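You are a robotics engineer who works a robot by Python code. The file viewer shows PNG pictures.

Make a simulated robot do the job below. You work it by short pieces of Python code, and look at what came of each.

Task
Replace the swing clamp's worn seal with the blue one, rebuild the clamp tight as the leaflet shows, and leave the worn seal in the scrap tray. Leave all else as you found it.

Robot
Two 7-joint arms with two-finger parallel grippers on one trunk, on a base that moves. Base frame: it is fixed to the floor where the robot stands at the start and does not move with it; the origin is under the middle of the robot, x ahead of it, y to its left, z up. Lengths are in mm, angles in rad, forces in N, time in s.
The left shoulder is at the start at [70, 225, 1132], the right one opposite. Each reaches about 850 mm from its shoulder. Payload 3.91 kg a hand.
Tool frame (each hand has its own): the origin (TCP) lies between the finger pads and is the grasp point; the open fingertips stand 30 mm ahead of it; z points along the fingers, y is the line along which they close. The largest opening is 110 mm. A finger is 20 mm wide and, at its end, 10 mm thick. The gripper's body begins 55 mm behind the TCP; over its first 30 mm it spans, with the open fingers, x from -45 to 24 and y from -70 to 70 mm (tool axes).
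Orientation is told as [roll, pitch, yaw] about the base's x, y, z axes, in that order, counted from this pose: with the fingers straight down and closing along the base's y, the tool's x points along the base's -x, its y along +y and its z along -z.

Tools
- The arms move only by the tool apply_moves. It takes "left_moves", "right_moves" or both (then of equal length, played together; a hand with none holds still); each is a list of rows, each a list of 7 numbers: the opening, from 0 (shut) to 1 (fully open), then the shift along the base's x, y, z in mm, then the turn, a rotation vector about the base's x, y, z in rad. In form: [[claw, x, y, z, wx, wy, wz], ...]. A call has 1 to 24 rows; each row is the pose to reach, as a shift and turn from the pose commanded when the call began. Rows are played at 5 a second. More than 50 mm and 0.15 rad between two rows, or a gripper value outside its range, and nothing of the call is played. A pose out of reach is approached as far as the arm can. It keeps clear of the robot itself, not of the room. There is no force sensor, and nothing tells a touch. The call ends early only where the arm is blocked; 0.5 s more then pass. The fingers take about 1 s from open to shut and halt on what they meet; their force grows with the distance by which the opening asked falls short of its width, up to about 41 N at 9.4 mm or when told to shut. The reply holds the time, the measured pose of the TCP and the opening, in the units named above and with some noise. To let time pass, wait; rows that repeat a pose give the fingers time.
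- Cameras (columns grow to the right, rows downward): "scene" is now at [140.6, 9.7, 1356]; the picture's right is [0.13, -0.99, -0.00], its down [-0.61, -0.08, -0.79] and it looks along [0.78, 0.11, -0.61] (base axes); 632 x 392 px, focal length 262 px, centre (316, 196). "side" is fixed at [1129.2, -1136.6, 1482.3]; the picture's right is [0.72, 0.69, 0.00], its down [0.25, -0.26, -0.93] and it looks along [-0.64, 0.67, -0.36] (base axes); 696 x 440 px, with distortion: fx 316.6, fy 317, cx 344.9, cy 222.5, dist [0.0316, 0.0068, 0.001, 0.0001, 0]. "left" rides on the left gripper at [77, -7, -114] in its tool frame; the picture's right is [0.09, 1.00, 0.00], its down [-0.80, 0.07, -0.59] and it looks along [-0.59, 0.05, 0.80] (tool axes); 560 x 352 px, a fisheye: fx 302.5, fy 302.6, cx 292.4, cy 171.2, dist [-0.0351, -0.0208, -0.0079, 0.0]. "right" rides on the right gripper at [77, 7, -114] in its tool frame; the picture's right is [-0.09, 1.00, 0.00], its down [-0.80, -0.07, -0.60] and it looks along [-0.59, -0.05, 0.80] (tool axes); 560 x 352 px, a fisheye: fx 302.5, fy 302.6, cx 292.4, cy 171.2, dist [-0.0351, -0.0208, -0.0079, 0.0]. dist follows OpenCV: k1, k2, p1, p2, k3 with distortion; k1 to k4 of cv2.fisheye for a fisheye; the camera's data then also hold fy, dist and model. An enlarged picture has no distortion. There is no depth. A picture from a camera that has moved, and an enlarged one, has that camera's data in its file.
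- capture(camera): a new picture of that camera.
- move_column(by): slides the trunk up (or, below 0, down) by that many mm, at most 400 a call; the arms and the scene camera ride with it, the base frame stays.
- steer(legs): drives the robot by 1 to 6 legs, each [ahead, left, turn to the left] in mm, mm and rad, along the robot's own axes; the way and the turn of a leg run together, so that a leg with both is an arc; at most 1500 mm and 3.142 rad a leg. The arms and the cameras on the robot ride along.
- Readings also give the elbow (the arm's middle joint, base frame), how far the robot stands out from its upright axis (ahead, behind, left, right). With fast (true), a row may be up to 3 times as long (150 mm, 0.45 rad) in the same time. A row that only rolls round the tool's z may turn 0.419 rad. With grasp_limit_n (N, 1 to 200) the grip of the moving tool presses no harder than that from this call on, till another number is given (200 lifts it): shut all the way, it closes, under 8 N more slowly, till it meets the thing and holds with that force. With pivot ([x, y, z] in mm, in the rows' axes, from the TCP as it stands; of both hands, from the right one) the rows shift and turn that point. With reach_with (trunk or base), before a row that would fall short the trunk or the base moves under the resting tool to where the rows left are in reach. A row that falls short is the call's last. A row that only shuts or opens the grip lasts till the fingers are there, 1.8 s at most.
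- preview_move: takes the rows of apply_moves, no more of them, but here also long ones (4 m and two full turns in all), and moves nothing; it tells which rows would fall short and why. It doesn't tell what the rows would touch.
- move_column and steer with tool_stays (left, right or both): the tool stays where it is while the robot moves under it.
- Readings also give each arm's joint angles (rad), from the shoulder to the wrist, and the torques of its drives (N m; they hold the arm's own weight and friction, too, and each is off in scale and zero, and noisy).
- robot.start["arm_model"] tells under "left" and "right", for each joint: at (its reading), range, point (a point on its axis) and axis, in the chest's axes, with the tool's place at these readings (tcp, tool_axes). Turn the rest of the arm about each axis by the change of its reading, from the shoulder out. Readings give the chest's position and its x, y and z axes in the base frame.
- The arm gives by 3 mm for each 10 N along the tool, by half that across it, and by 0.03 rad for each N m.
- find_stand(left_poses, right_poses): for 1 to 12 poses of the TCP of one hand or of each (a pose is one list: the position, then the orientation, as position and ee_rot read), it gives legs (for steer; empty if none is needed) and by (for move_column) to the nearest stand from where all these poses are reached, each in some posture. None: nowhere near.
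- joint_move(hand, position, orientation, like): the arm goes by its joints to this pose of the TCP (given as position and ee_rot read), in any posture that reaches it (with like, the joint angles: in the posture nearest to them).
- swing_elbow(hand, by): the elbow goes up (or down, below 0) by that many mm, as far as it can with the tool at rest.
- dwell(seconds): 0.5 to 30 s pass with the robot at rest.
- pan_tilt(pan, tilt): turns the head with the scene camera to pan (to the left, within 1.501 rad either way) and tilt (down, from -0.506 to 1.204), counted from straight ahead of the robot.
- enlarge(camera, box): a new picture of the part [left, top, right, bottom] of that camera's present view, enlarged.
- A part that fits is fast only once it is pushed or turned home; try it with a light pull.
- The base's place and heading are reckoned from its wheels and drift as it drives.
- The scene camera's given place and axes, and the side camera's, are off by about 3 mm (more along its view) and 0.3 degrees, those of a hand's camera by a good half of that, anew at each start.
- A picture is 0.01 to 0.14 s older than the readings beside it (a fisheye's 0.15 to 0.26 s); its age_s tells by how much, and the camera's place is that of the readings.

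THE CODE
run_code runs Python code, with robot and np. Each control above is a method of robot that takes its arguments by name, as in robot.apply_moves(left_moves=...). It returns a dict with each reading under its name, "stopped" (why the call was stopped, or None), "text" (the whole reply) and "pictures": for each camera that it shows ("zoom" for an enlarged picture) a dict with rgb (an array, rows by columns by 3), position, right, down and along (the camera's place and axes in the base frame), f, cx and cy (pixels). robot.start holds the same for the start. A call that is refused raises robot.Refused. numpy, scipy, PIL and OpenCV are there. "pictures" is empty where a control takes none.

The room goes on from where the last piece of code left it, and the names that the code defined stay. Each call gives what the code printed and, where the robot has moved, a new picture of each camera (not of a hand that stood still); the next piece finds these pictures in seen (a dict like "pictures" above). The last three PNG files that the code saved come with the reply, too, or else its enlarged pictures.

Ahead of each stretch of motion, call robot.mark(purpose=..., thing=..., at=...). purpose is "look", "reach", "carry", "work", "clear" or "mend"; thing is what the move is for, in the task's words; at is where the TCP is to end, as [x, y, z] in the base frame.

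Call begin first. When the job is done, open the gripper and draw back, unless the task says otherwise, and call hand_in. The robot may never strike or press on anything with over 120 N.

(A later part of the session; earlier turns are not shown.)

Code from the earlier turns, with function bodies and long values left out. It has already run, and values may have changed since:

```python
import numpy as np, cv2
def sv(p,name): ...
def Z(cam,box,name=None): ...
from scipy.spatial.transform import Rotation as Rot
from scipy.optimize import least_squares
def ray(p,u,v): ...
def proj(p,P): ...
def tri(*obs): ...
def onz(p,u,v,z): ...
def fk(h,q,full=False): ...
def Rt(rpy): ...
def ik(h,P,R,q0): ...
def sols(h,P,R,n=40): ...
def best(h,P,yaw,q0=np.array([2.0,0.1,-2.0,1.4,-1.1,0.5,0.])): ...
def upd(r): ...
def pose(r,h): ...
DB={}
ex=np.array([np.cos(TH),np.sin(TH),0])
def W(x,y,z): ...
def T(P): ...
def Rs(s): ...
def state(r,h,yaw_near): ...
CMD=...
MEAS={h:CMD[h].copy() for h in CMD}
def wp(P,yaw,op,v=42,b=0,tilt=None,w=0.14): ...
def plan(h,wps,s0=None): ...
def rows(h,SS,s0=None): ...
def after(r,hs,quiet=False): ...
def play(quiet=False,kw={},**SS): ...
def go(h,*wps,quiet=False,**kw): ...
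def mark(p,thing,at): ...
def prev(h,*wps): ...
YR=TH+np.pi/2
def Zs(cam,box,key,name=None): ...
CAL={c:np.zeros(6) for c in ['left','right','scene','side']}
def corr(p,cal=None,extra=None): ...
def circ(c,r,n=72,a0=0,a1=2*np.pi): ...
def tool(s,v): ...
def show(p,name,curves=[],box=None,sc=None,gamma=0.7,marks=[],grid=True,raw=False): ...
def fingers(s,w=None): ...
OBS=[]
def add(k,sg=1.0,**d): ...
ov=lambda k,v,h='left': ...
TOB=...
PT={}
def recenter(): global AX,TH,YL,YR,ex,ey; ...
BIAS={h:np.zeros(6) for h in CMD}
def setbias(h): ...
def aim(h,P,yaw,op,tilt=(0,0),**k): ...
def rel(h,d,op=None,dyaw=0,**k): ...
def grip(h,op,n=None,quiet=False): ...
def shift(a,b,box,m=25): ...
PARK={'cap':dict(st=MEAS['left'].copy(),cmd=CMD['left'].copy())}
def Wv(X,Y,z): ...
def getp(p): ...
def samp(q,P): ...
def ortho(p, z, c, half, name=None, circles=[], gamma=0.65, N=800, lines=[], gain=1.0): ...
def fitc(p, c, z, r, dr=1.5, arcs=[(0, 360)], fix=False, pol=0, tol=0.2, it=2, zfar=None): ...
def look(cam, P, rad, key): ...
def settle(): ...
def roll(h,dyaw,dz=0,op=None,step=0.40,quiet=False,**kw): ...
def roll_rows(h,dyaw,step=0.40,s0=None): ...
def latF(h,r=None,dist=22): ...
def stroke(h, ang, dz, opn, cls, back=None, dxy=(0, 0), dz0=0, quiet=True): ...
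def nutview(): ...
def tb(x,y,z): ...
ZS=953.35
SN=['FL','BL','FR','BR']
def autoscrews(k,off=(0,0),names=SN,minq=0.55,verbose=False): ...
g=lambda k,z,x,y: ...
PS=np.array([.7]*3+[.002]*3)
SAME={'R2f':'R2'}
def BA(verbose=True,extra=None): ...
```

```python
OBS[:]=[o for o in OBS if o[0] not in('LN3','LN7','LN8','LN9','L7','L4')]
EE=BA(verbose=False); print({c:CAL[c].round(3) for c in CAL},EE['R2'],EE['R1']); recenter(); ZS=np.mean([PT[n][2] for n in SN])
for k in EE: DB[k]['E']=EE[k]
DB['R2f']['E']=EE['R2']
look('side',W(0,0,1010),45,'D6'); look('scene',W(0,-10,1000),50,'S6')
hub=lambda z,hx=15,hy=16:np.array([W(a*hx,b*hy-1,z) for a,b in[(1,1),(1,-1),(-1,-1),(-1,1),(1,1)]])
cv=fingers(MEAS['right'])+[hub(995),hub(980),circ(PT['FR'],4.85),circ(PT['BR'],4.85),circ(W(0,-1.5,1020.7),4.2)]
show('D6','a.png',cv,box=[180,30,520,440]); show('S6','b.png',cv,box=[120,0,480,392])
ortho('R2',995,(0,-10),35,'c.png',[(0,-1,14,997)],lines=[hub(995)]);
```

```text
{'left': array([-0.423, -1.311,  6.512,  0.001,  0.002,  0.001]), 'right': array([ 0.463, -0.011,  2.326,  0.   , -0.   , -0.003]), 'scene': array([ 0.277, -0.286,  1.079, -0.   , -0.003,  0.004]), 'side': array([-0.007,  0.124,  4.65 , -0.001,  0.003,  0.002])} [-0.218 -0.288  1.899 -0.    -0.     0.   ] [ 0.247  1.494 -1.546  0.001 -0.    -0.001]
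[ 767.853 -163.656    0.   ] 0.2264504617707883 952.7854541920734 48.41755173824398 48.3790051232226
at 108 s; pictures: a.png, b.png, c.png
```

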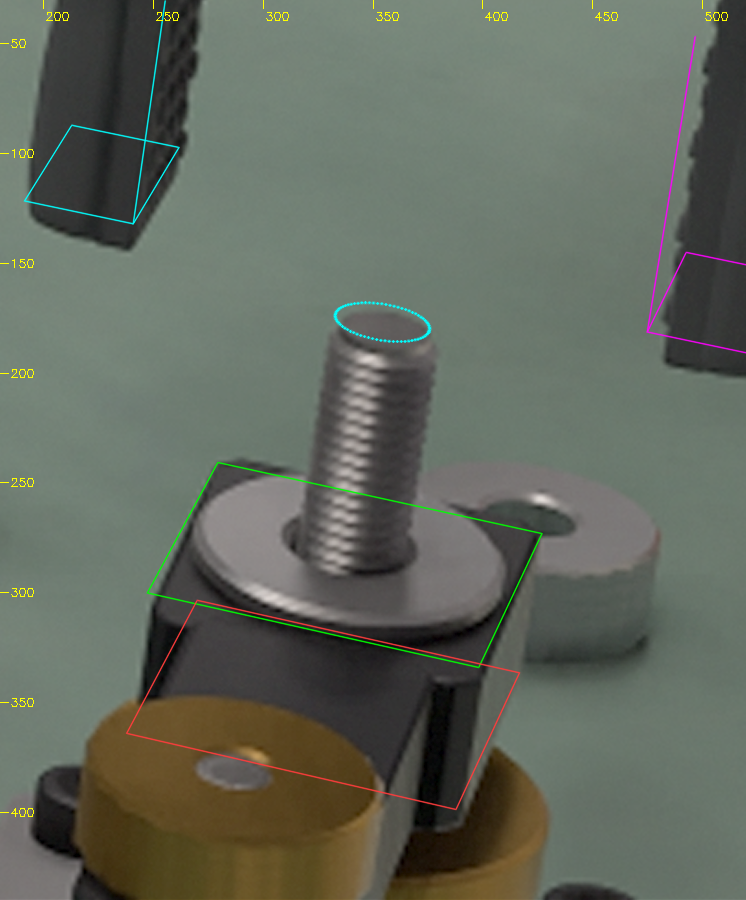

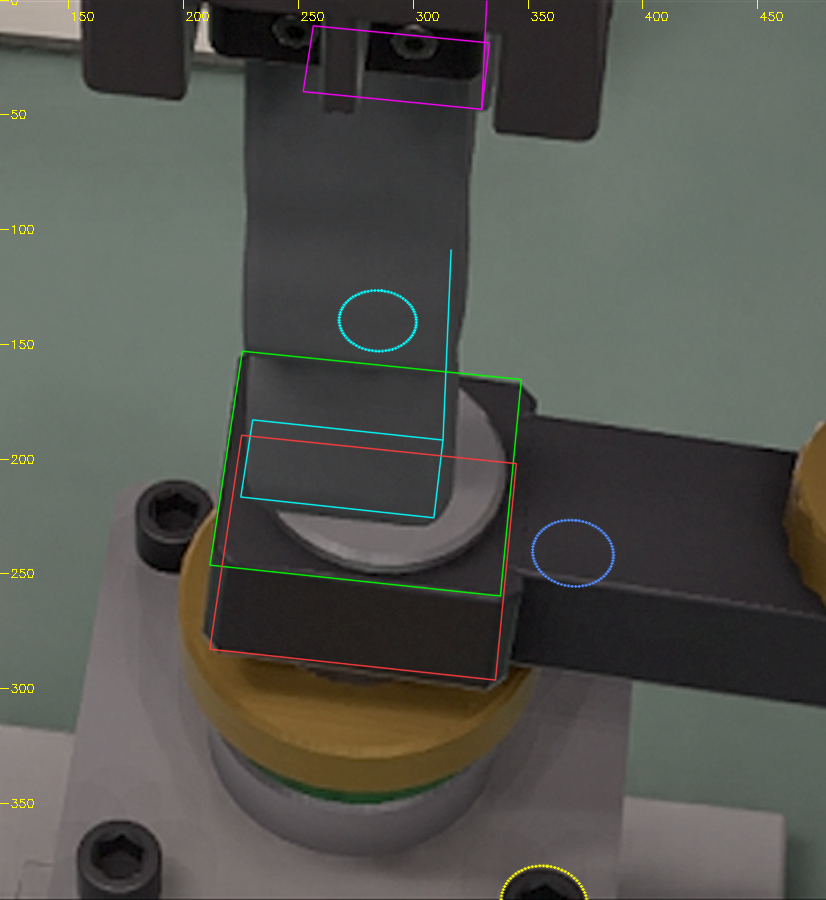

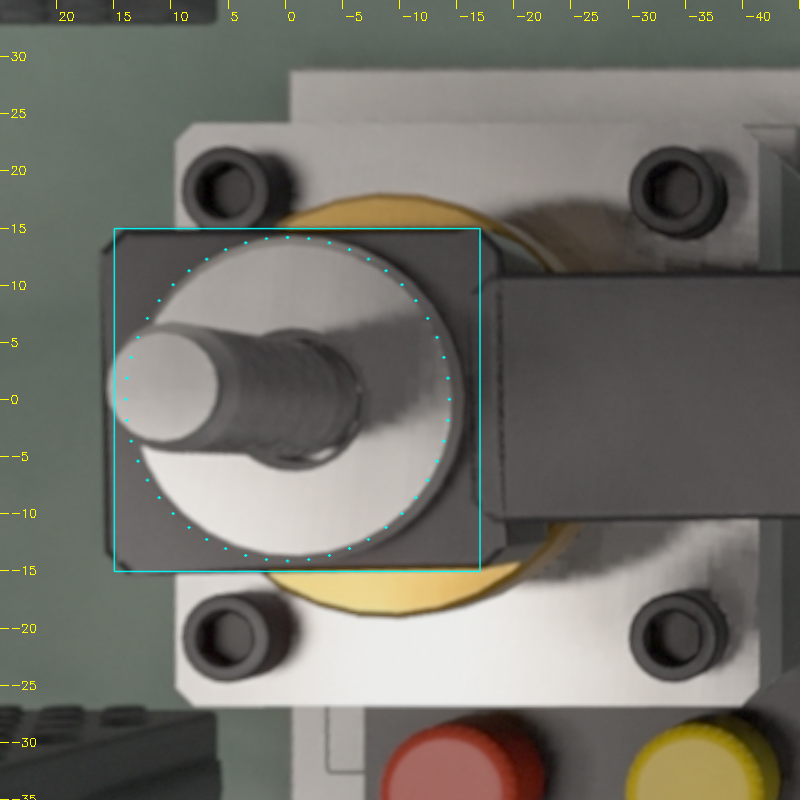

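```python
look('right',W(-5,0,965),60,'R3'); print(DB['R3']['age_s'],DB['R3']['f'],DB['R2']['f'],DB['R3']['position'],DB['R2']['position'])
def scr(k,off=(0,0),names=SN):
    p=dict(DB[k]); p.pop('E',None)
    return np.array([fitc(p,T(PT[n])[:2]+np.array(off),ZS,4.83,dr=1.6,zfar=ZS-6,pol=1,fix=True) for n in names])
print(scr('R2')); print(scr('R3'))
r=robot.dwell(seconds=0.5); after(r,['right']); look('right',W(-5,0,965),60,'R4'); print(scr('R4'))
```

```text
0.225 906.6 922.3 [ 779.3 -239.6 1174.4] [ 779.3 -239.6 1174.4]
[[-23.732  23.491   4.83    0.767]
 [ 24.21   23.285   4.83    0.633]
 [-23.78  -24.368   4.83    0.908]
 [ 24.175 -24.286   4.83    0.942]]
[[-23.688  23.467   4.83    0.783]
 [ 24.142  23.529   4.83    0.65 ]
 [-23.772 -24.421   4.83    0.9  ]
 [ 24.168 -24.302   4.83    0.992]]
right t 108.4 T [   0.96   -0.06 1059.6 ] yawT 1.566 tilt [ 0.001 -0.003] w 46.1 | err [ 0.45 -0.36  1.8 ] [-0.004  0.002 -0.002] q [ 2.18 -0.07 -2.15  1.36 -1.07  0.71  1.44]
[[-24.592  25.304   4.83    0.817]
 [ 23.986  25.258   4.83    0.625]
 [-24.571 -23.351   4.83    0.925]
 [ 24.112 -23.239   4.83    0.967]]
at 108 s; pictures: scene, side, 184_zoom.png, 187_zoom.png
```

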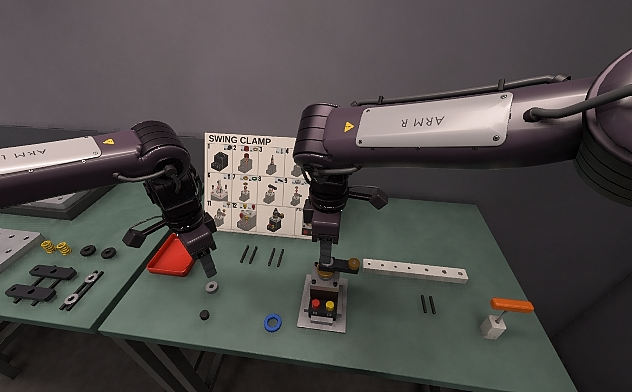

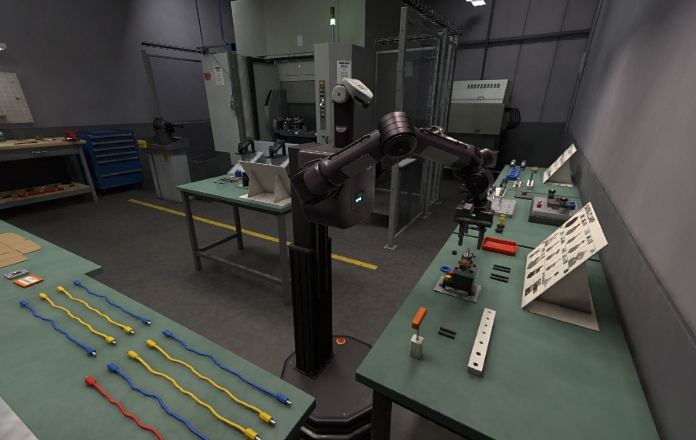

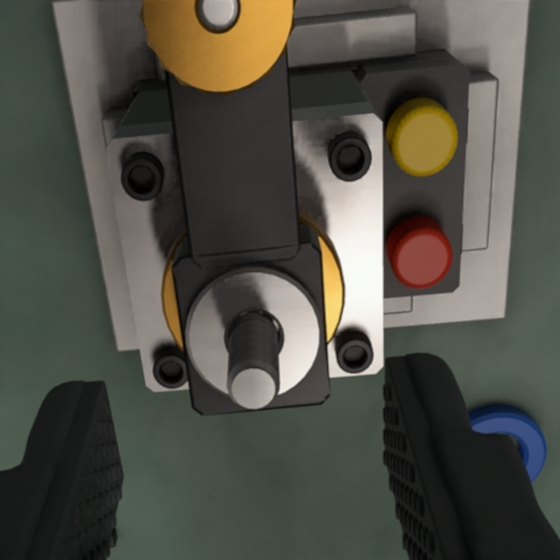

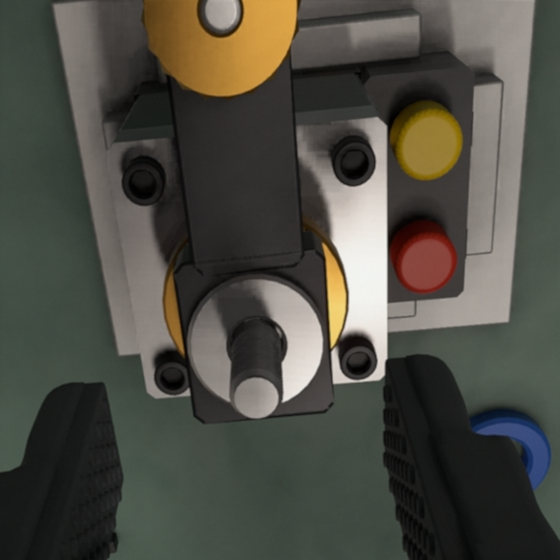

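```python
def settle(): 
    r=robot.dwell(seconds=0.5); after(r,[],True)
for k in list(DB):
    DB[k].pop('E',None)
OBS[:]=[o for o in OBS if o[0] not in('R2',)]
add('R4',0.6,**autoscrews('R4',(0,1)))
TOB[:]=[t for t in TOB if t[0]!='R2f']; DB['R2f']['position']=DB['R4']['position'];
for a in('right','down','along'): DB['R2f'][a]=DB['R4'][a]
DB['R2f']['st']=DB['R4']['st']; SAME['R2f']='R4'
TOB.append(('R2f','right',[10,0,30],(197+662)/2/1.607,(360+318)/2/1.607,(1.0,4),'R4'))
# right finger tips in the side and scene pictures (midpoint of the near inner corners; outer edge of the near finger)
TOB.append(('D6','right',[10,0,30],180+(131+665)/2/2.195,30+(249+365)/2/2.195,(1.5,1.5),'R4'))
add('D6',1.0,thumb=(180+234/2.195,30+771/2.195,30))
STALE={'L0':2.5,'R0':2.5,'L1':3.5,'R1':3}
class PSD:
    pass
src_extra=lambda P:[(np.linalg.norm(P[a]-P[b])-48)/0.08 for a,b in[('FL','FR'),('BL','BR'),('FL','BL'),('FR','BR')]]
def BA(verbose=True,extra=src_extra):
    names=sorted({o[1] for o in OBS}); cams=['left','right','scene','side']; pk=sorted({SAME.get(o[0],o[0]) for o in OBS if DB[o[0]]['cam'] in('left','right','scene')}|{o[6] for o in TOB})
    P0=[]
    for n in names:
        if n in PT: P0.append(PT[n])
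        else:
            ob=[(corr(DB[o[0]]),o[2],o[3]) for o in OBS if o[1]==n]; P0.append(tri(*ob)[0] if len(ob)>1 else onz(*ob[0],900))
    x0=np.r_[np.ravel(P0),np.ravel([CAL[c] for c in cams]),np.zeros(6*len(pk))]; n1=3*len(names)
    sg={'left':[1.5,1.5,3.5]+[.003]*3,'right':[1.5,1.5,3.5]+[.003]*3,'scene':[3,3,6]+[.005]*3,'side':[8,4,8]+[.008]*3}
    keys=sorted({o[0] for o in OBS}|{o[0] for o in TOB})
    def un(x): return dict(zip(names,x[:n1].reshape(-1,3))),dict(zip(cams,x[n1:n1+24].reshape(4,6))),dict(zip(pk,x[n1+24:].reshape(-1,6)))
    def f(x):
        P,cal,E=un(x); Q={k:corr(DB[k],cal,E.get(SAME.get(k,k))) for k in keys}; r=[]
        for k,n,u,v,s in OBS: r+=list((proj(Q[k],P[n])[0]-[u,v])/s)
        for k,h,v,a,b,s,pkey in TOB:
            st=DB[pkey]['st'];e=E[pkey]; X=st[:3]+e[:3]+Rot.from_rotvec(e[3:]).apply(Rs(st)@np.array(v,float)); r+=list((proj(Q[k],X)[0]-[a,b])/np.array(s))
        for c in cams: r+=list(cal[c]/sg[c])
        for k in pk: r+=list(E[k]/(PS*STALE.get(k,1)*(0.4 if DB[k]['cam']=='scene' else 1)))
        zs=[P[n][2] for n in('FL','FR','BL','BR')]; r+=list((np.array(zs)-np.mean(zs))/0.1)
        r+=list((P['FL']+P['BR']-P['FR']-P['BL'])[:2]/0.3)
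        if extra: r+=list(extra(P))
        return np.array(r)
    s=least_squares(f,x0,x_scale='jac',loss='soft_l1',f_scale=2,max_nfev=12); P,cal,E=un(s.x); PT.update(P); CAL.update(cal)
    cov=np.linalg.pinv(s.jac.T@s.jac); sd=np.sqrt(np.diag(cov))
    if verbose:
        for i,n in enumerate(names): print(n,T(P[n]),sd[3*i:3*i+3].round(2))
        for i,c in enumerate(cams): print(c,cal[c][:3].round(2),(cal[c][3:]*1000).round(1),sd[n1+6*i:n1+6*i+3].round(2))
        for k in pk: print(k,E[k][:3].round(1),(E[k][3:]*1000).round(1))
        rr=s.fun[:2*len(OBS)].reshape(-1,2); print('rms',np.sqrt((rr**2).mean()),[(o[0],o[1],e.round(1)) for o,e in zip(OBS,rr) if np.abs(e).max()>2],s.fun[2*len(OBS):2*len(OBS)+2*len(TOB)].round(1))
    return E
TOB[:]=[t for t in TOB if t[0] not in('D1','S1')]
# left finger tips in the settled scene picture and in the side picture at the cap
TOB.append(('S3','left',[0,-27.7,30] if (tool(DB['L3']['st'],[0,-34,30])[0]@ex)<(tool(DB['L3']['st'],[0,34,30])[0]@ex) else [0,27.7,30],150+447/2.727,434/2.727,(1.2,3),'L3'))
add('S3',0.7,FL=(150+229/2.727,696/2.727),FR=(150+616/2.727,740/2.727),BL=(150+280/2.727,384/2.727),thumb=(150+941/2.727,349/2.727))
TOB.append(('D3','left',[-10,0,30],(402+541)/2/1.437,(184+215)/2/1.437,(1.5,1.5),'L3'))
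EE=BA()
```

```text
BL [ 23.93  24.11 953.17] [0.57 0.67 0.9 ]
BR [ 23.85 -23.91 953.18] [0.56 0.67 0.9 ]
FL [-24.1   24.08 953.16] [0.57 0.66 0.9 ]
FR [-24.19 -23.95 953.16] [0.56 0.66 0.9 ]
blue [-84.99 110.99 866.86] [0.82 1.07 1.35]
cap [  -0.07   -1.54 1025.02] [0.56 0.65 0.89]
h1 [  99.24 -109.89  877.22] [0.82 0.89 1.23]
h2 [  99.32 -145.36  877.64] [0.93 1.08 1.31]
h3 [  99.02 -180.54  877.21] [0.97 1.11 1.33]
pBL [ 53.84  55.12 863.54] [0.75 0.91 1.28]
pBR [ 54.25 -54.09 862.71] [0.76 0.87 1.2 ]
pFL [-84.92  55.29 862.65] [0.78 0.99 1.28]
pFR [-84.62 -55.67 862.53] [0.78 0.9  1.19]
red [-48.07  16.28 907.18] [0.63 0.73 1.06]
thumb [  -0.3   -59.41 1003.88] [0.57 0.66 0.87]
yel [-48.18 -15.88 907.08] [0.64 0.73 1.04]
left [-0.31 -1.37  6.49] [1.1 2.2 1.5] [0.44 0.56 0.87]
right [ 0.55 -0.03  3.09] [-0.   0.2 -1.6] [0.43 0.64 0.96]
scene [ 0.19 -0.28  1.99] [-0.4 -2.7  3.6] [1.66 1.58 1.63]
side [-0.11 -0.05  4.71] [-0.5  2.9  1.2] [3.53 3.11 3.71]
L0 [-0.8  0.3  0.2] [0.6 1.2 2.7]
L1 [ 0.1 -1.2 -0.9] [-2.8 -0.9 -1.3]
L3 [ 0.7 -0.7 -0.9] [-0.2 -0.4 -0.1]
R0 [-0.7 -0.5  0.3] [0.  1.3 2. ]
R1 [ 0.2  1.2 -3.4] [ 4.4 -0.9 -1.6]
R4 [ 0.5 -0.4 -1.9] [ 0.3  0.2 -0.1]
S0 [ 0. -0. -0.] [ 0.1  0.1 -0.2]
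S1 [ 0.  0. -0.] [-0.1  0.   0.1]
S3 [ 0.   0.1 -0. ] [0.1 0.  0.1]
rms 0.5184835407901351 [] [-4.1 -0.3  1.6 -0.7 -0.2 -0.4 -2.3 -2.1 -3.5 -0.2 -0.  -1.5]
at 108 s; pictures: none, as the robot has not moved
```

```python
recenter(); ZS=np.mean([PT[n][2] for n in SN])
r=go('right',rel('right',[-1.3,-0.4,-45.3],op=42,v=18))
mark('carry','arm of the swing clamp',W(99,-286,910))
grip('right',18,200); print(latF('right')); ARMG=dict(cmd=CMD['right'].copy(),st=MEAS['right'].copy())
settle(); look('right',W(0,-15,985),55,'Rarm0'); look('side',W(0,-10,995),45,'Darm0')
r=go('right',rel('right',[0,0,16],v=5)); print(latF('right'),r['right_joint torques'])
look('side',W(0,-10,995),45,'tmp'); show('tmp','a.png'); look('scene',W(0,-20,990),55,'tmp'); show('tmp','b.png');
```

```text
[ 767.71  -163.604    0.   ] 0.22592791055139205 953.1655085626094 48.03207224637916 48.026260995606805
right t 109.6 T [  -0.03   -0.09 1012.2 ] yawT 1.568 tilt [-0.004 -0.001] w 42.4 | err [ 0.63  0.09 -0.3 ] [-0.002 -0.003  0.   ] q [ 2.1  -0.08 -2.19  1.39 -1.    0.63  1.48]
right t 110.4 T [  -0.19   -1.69 1012.9 ] yawT 1.567 tilt [-0.002  0.002] w 29.3 | err [ 0.47 -1.51  0.4 ] [-0.003 -0.001  0.003] q [ 2.1  -0.08 -2.19  1.38 -1.    0.63  1.48]
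[-0.  0.]
right t 112.2 T [  -0.08    1.05 1028.9 ] yawT 1.567 tilt [-0.002  0.002] w 29.4 | err [0.59 1.23 0.4 ] [-0.003 -0.001  0.003] q [ 2.13 -0.08 -2.17  1.39 -1.02  0.66  1.48]
[-0.4 -0.5] [16.7, 4.26, 4.66, -5.27, -0.13, 0.07, 0.03]
at 112 s; pictures: scene, right, side, a.png, b.png
```

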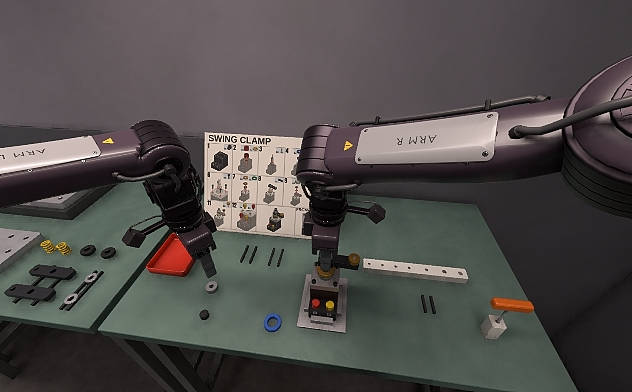

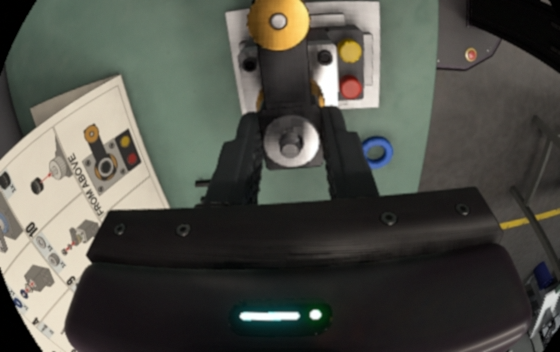

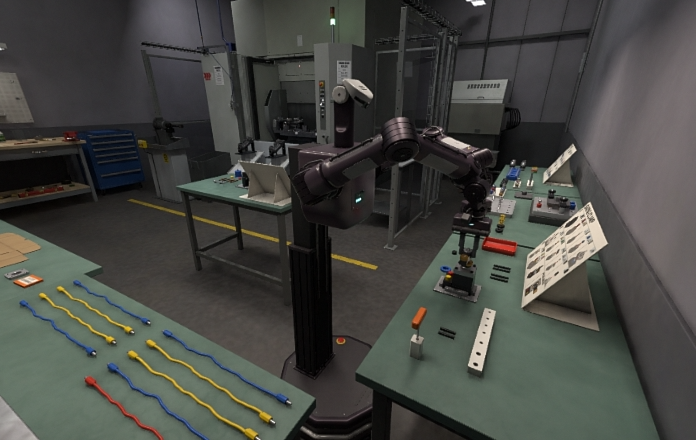

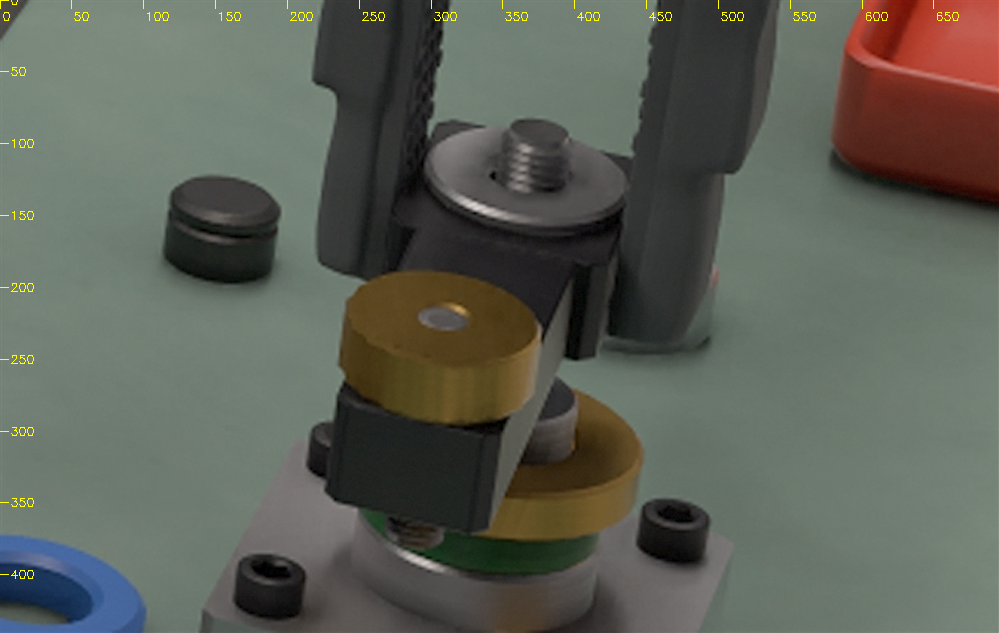

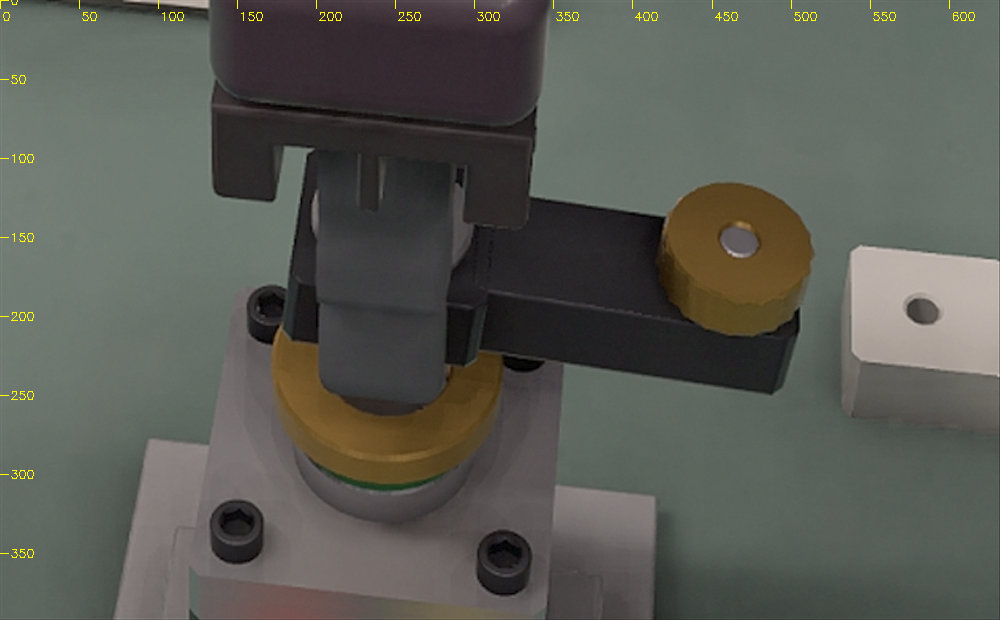

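```python
look('scene',W(99,-300,877),90,'Sbar'); look('side',W(99,-300,877),70,'Dbar')
for n,y,rr in[('h4',-215,3.5),('h5',-260,4.5),('h6',-305,6),('h7',-345,6)]:
    print(n,fitc('Sbar',(99,y),877.3,rr,dr=2,pol=1),fitc('Dbar',(99,y),877.3,rr,dr=2,pol=1))
BIAS['right']=np.r_[tb(0.5,0,0.3),-0.002,-0.001,0.001]
r=go('right',rel('right',[0,0,42],v=12,b=12),aim('right',W(80,-200,1050),YR,18,b=70,v=36),aim('right',W(99,-285.5,975),YR,18,b=35,v=36),aim('right',W(99,-285.5,924),YR,18,v=25))
settle(); look('right',W(99,-300,890),65,'Rarm1'); look('scene',W(99,-320,885),60,'tmp'); look('side',W(99,-330,885),40,'tmp2')
ortho('Rarm1',877.3,(99,-300),60,'a.png',[(99,-345,6),(99,-305,6),(99,-260,4.5)])
show('tmp','b.png',[circ(W(99,-345,877.3),6),circ(W(99,-345,888),4)]); show('tmp2','c.png',[circ(W(99,-345,877.3),6),circ(W(99,-345,888),4)]+fingers(MEAS['right']));
```

```text
h4 [  98.964 -215.708    3.488    0.875] [  99.69  -215.788    3.395    0.833]
h5 [  98.755 -260.813    4.437    0.933] [  99.579 -260.734    4.309    0.95 ]
h6 [  98.599 -305.816    5.556    0.85 ] [  99.467 -305.724    5.436    0.983]
h7 [  98.429 -345.878    5.547    0.9  ] [  99.372 -345.736    5.459    1.   ]
right t 115.8 T [  98.18 -286.16  923.1 ] yawT 1.567 tilt [-0.002  0.002] w 29.4 | err [-0.32 -0.66 -0.6 ] [-0.006 -0.003  0.003] q [ 1.78  0.44 -2.2   1.11 -1.16  0.4   0.7 ]
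at 116 s; pictures: scene, right, side, a.png, b.png, c.png
```

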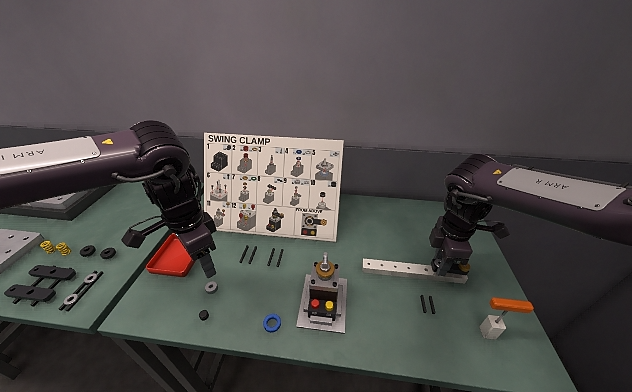

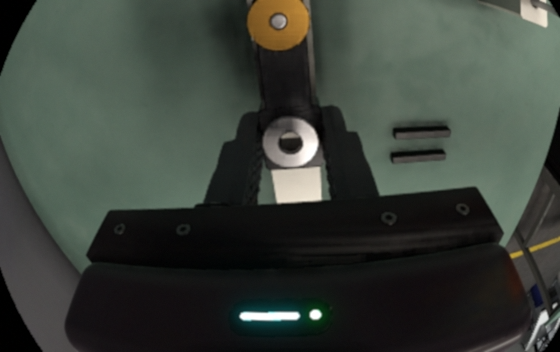

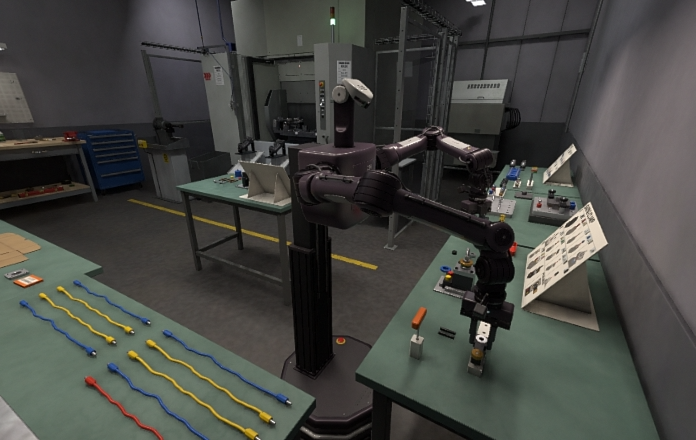

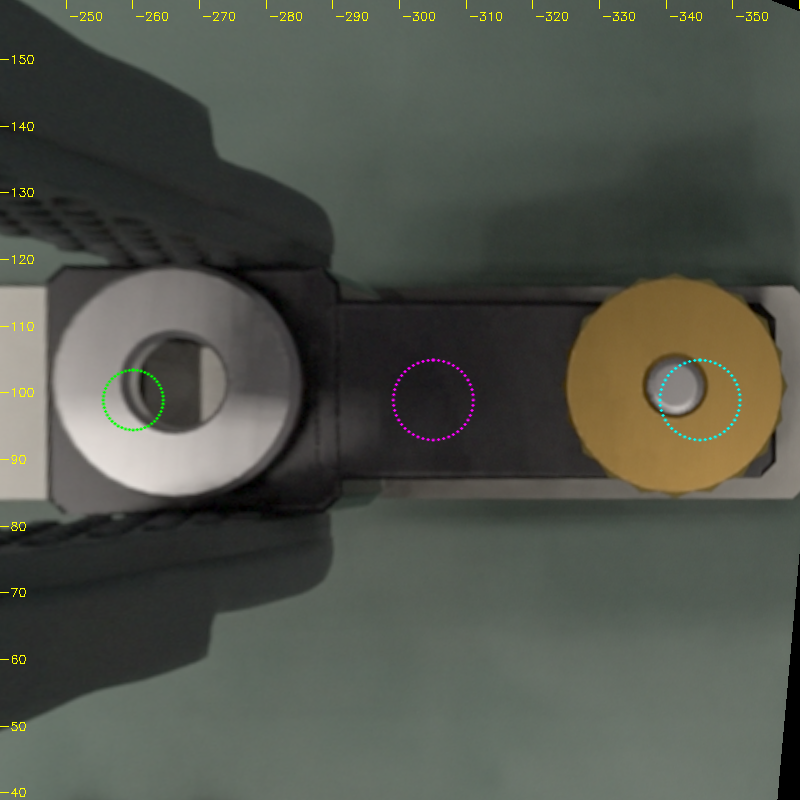

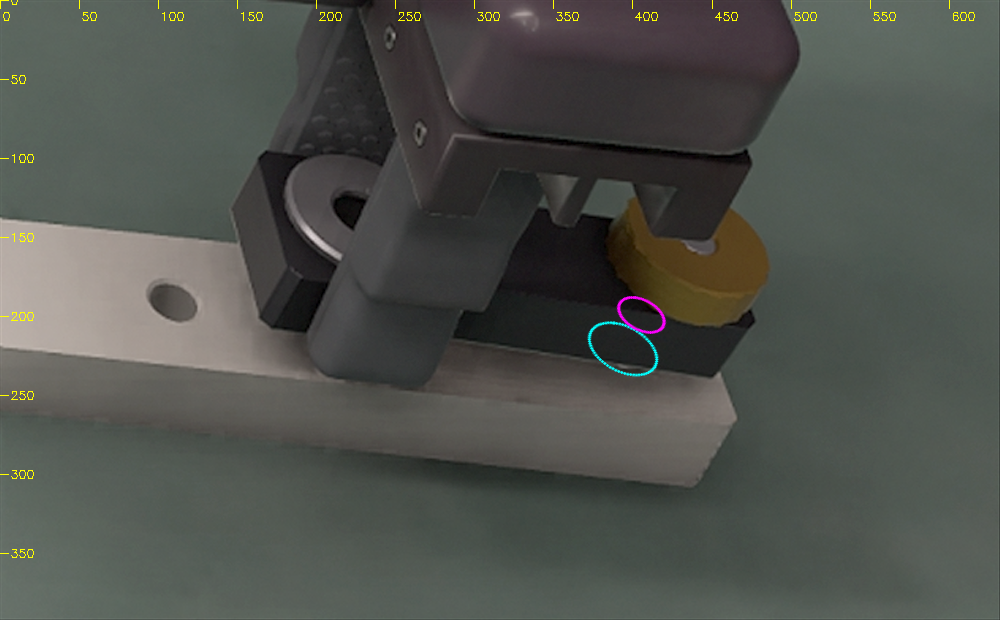

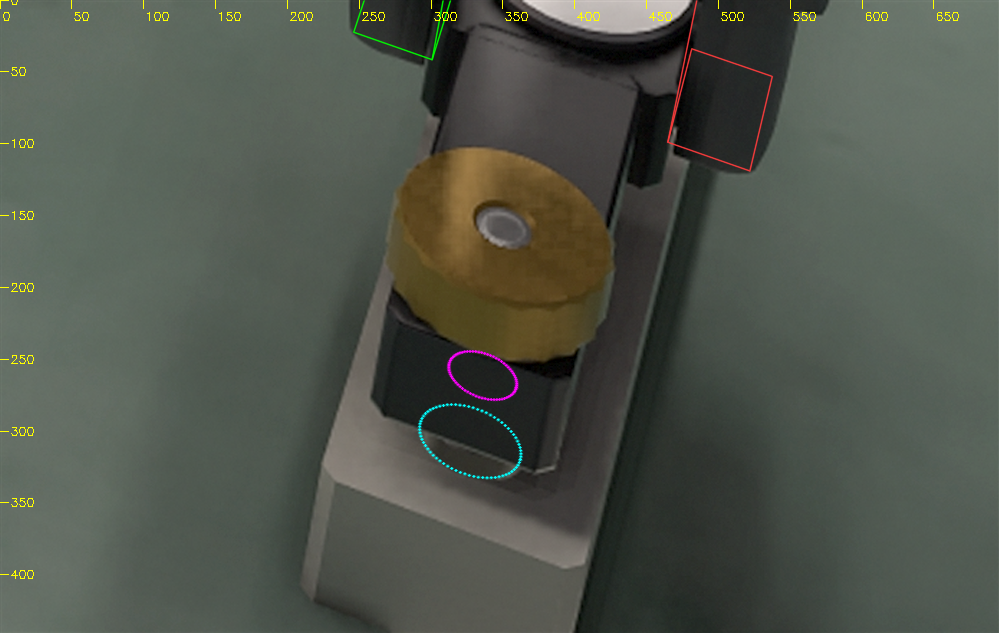

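```python
r=go('right',rel('right',[1.2,0,-15.3],v=6)); print(latF('right'),r['right_joint torques'])
look('side',W(99,-315,885),45,'tmp2'); show('tmp2','a.png');
PARK['arm']=dict(st=MEAS['right'].copy(),cmd=CMD['right'].copy())
look('scene',W(99,-320,885),60,'tmp'); show('tmp','b.png');
```

```text
right t 117.2 T [ 100.6  -286.82  910.9 ] yawT 1.567 tilt [-0.015 -0.004] w 29.4 | err [ 0.9  -1.32  2.5 ] [-0.006 -0.016 -0.004] q [ 1.75  0.42 -2.21  1.08 -1.14  0.39  0.69]
[0.4 1.2] [15.72, -0.3, 4.02, -2.43, 0.29, 0.14, 0.01]
at 117 s; pictures: scene, right, side, a.png, b.png
```

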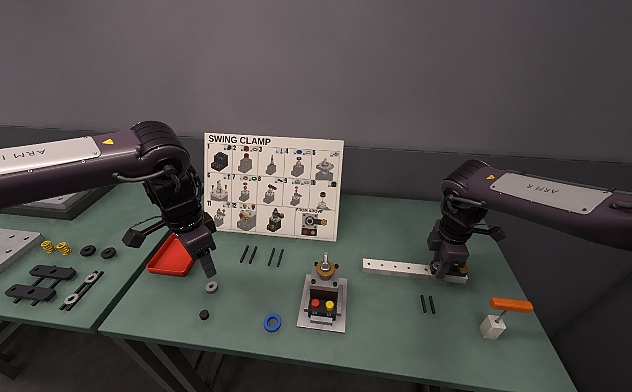

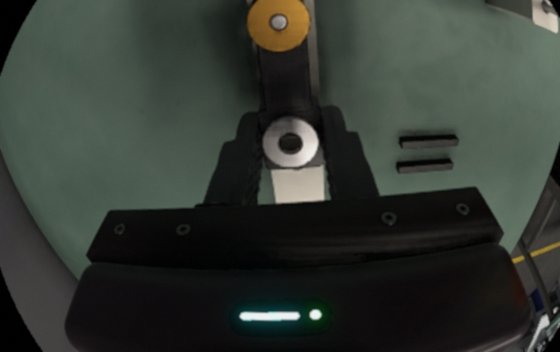

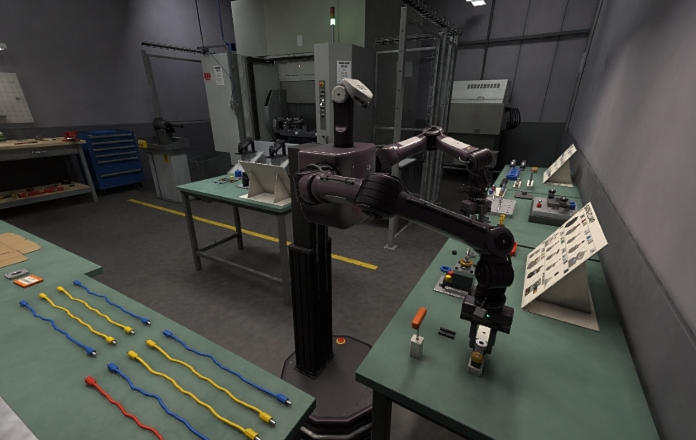

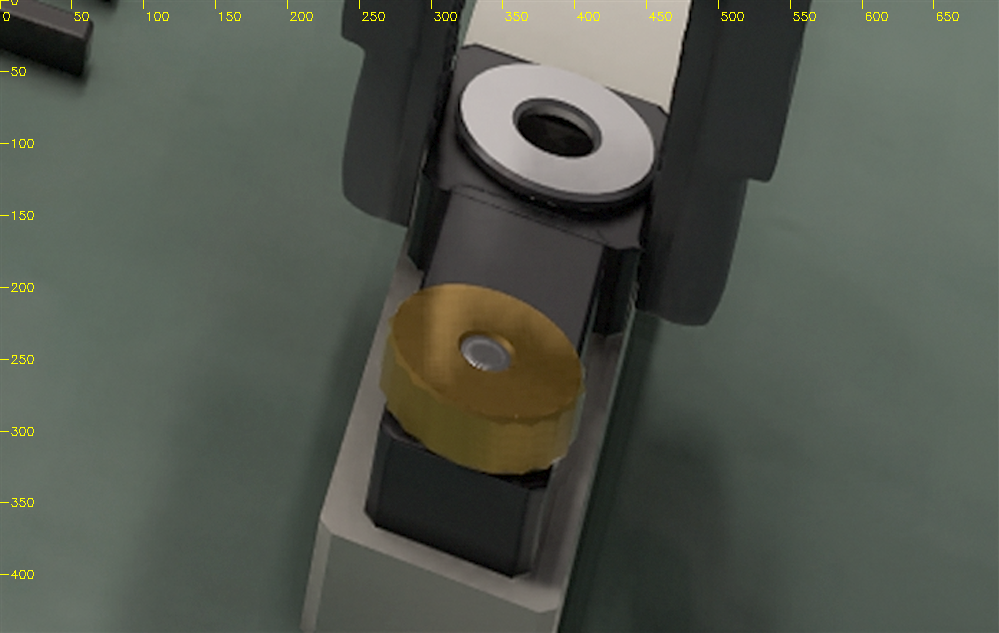

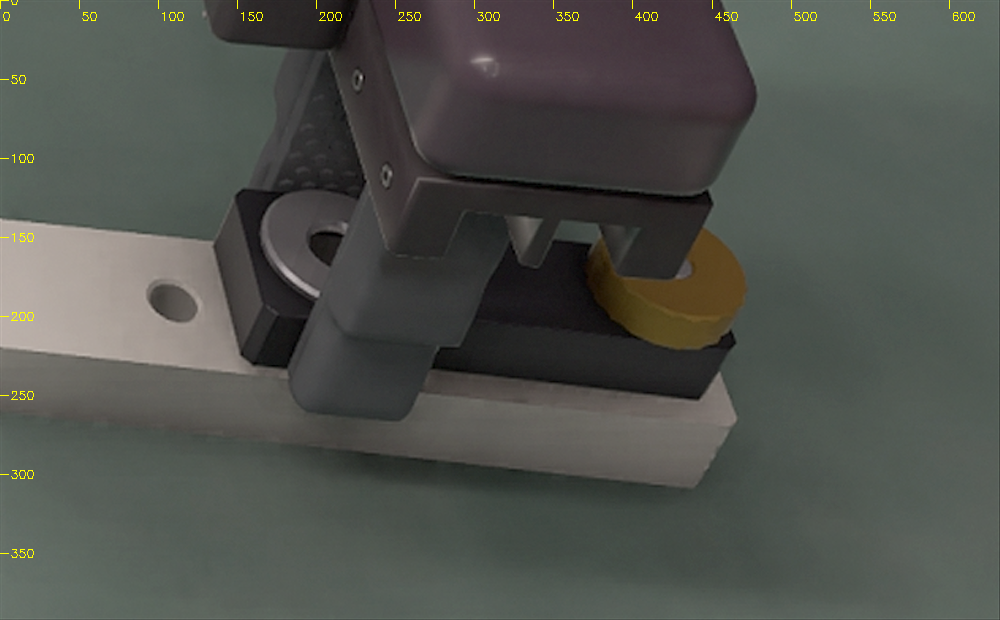

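```python
print('side ray at Y=-345.8', [T(onz(getp('tmp2'),485/1.437,353/1.437,z)) for z in(902,904,906,908)])
print(fitc('tmp',(100,-346),904,13,dr=2,arcs=[(150,330)]))
look('side',W(0,0,990),40,'Drod'); look('scene',W(0,0,980),45,'Srod')
box=lambda x0,x1,y0,y1,z:np.array([W(x0,y0,z),W(x1,y0,z),W(x1,y1,z),W(x0,y1,z),W(x0,y0,z)])
show('Darm0','a.png',[box(-11,11,-71,-17,z) for z in(978.5,993)]+[circ(W(0,-60,1003.8),13),circ(W(0,-60,974),4)],box=[150,200,450,440])
show('tmp2','b.png',[box(89.5,111.5,-357,-303,z) for z in(877.3,891.8)]+[circ(W(100.5,-346,902.6),13),box(83.5,115.5,-361,-300,877.3)],box=[200,150,480,440])
show('Srod','c.png');
```

```text
side ray at Y=-345.8 [array([  99.41, -343.44,  902.  ]), array([  99.52, -345.8 ,  904.  ]), array([  99.63, -348.15,  906.  ]), array([  99.74, -350.51,  908.  ])]
[  99.025 -346.209   12.022    0.783]
at 117 s; pictures: a.png, b.png, c.png
```

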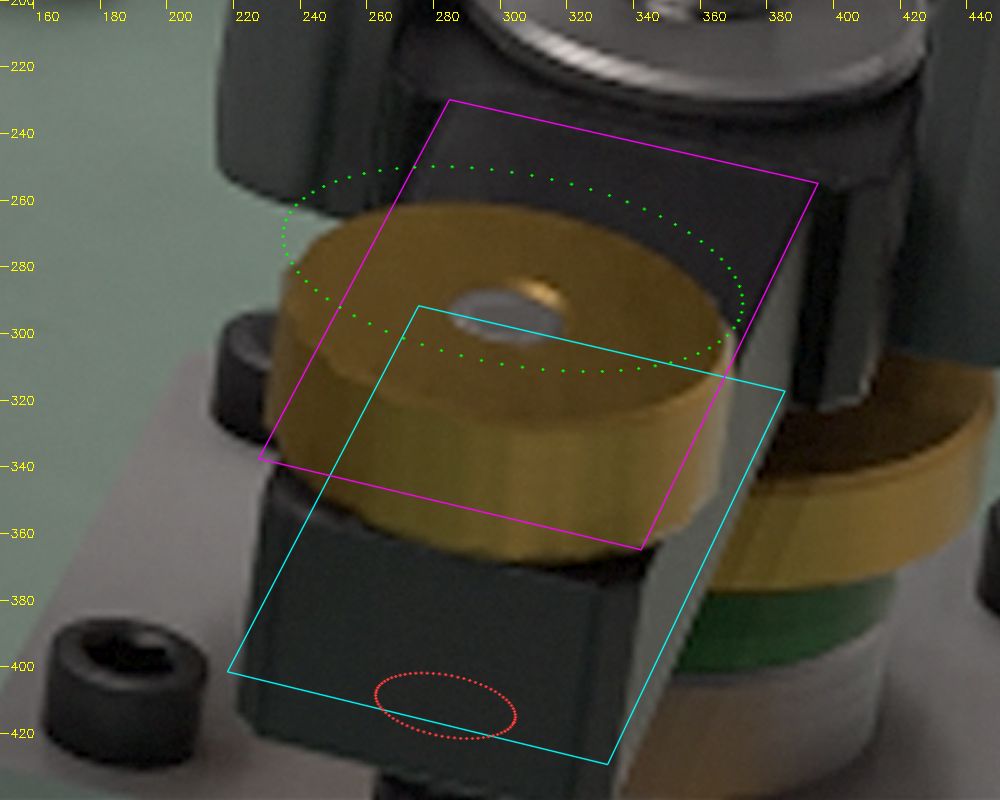

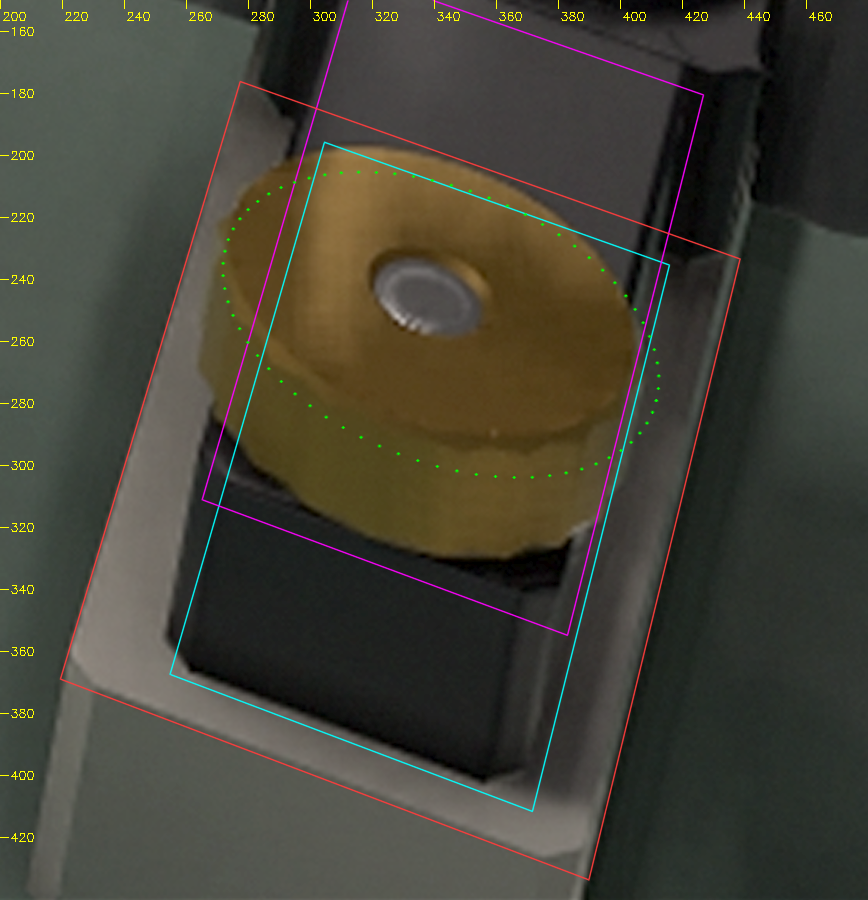

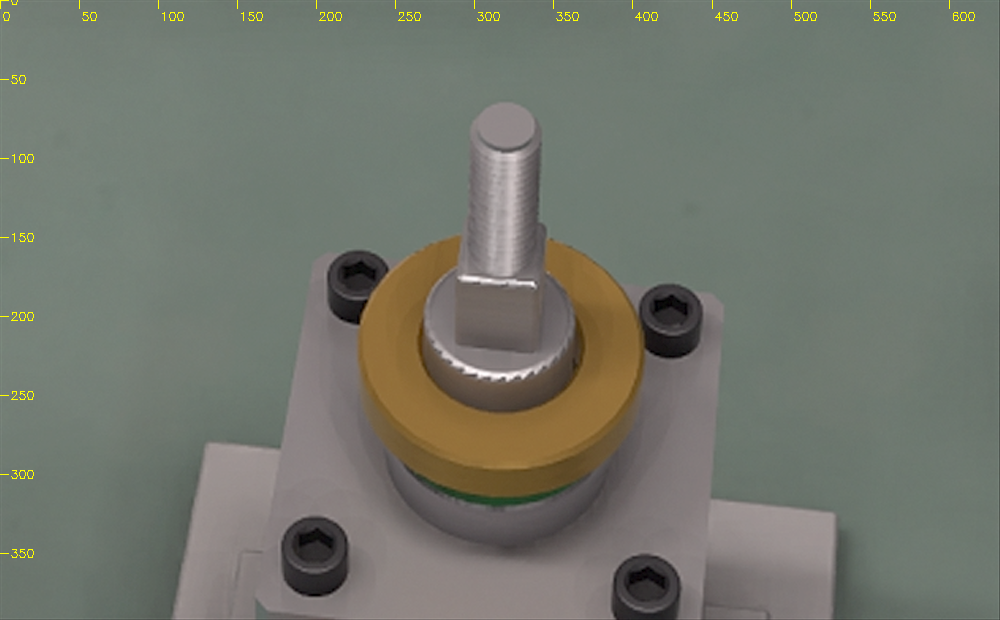

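```python
r=go('right',rel('right',[0,0,-1.0],v=1),grasp_limit_n=6)
PARK['arm']=dict(st=MEAS['right'].copy(),cmd=CMD['right'].copy())
mark('clear','arm of the swing clamp',W(99,-286,960))
grip('right',42,quiet=True)
look('side',W(99,-315,885),45,'tmp2'); show('tmp2','a.png')
look('scene',W(-40,-369,950),75,'Skey'); look('side',W(-40,-369,945),70,'Dkey')
show('Skey','b.png'); show('Dkey','c.png');
```

```text
right t 117.9 T [ 100.36 -284.71  910.7 ] yawT 1.574 tilt [-0.001 -0.   ] w 30.0 | err [0.66 0.79 3.3 ] [ 0.001 -0.002  0.001] q [ 1.75  0.43 -2.2   1.08 -1.14  0.39  0.68]
at 119 s; pictures: scene, right, side, a.png, b.png, c.png
```

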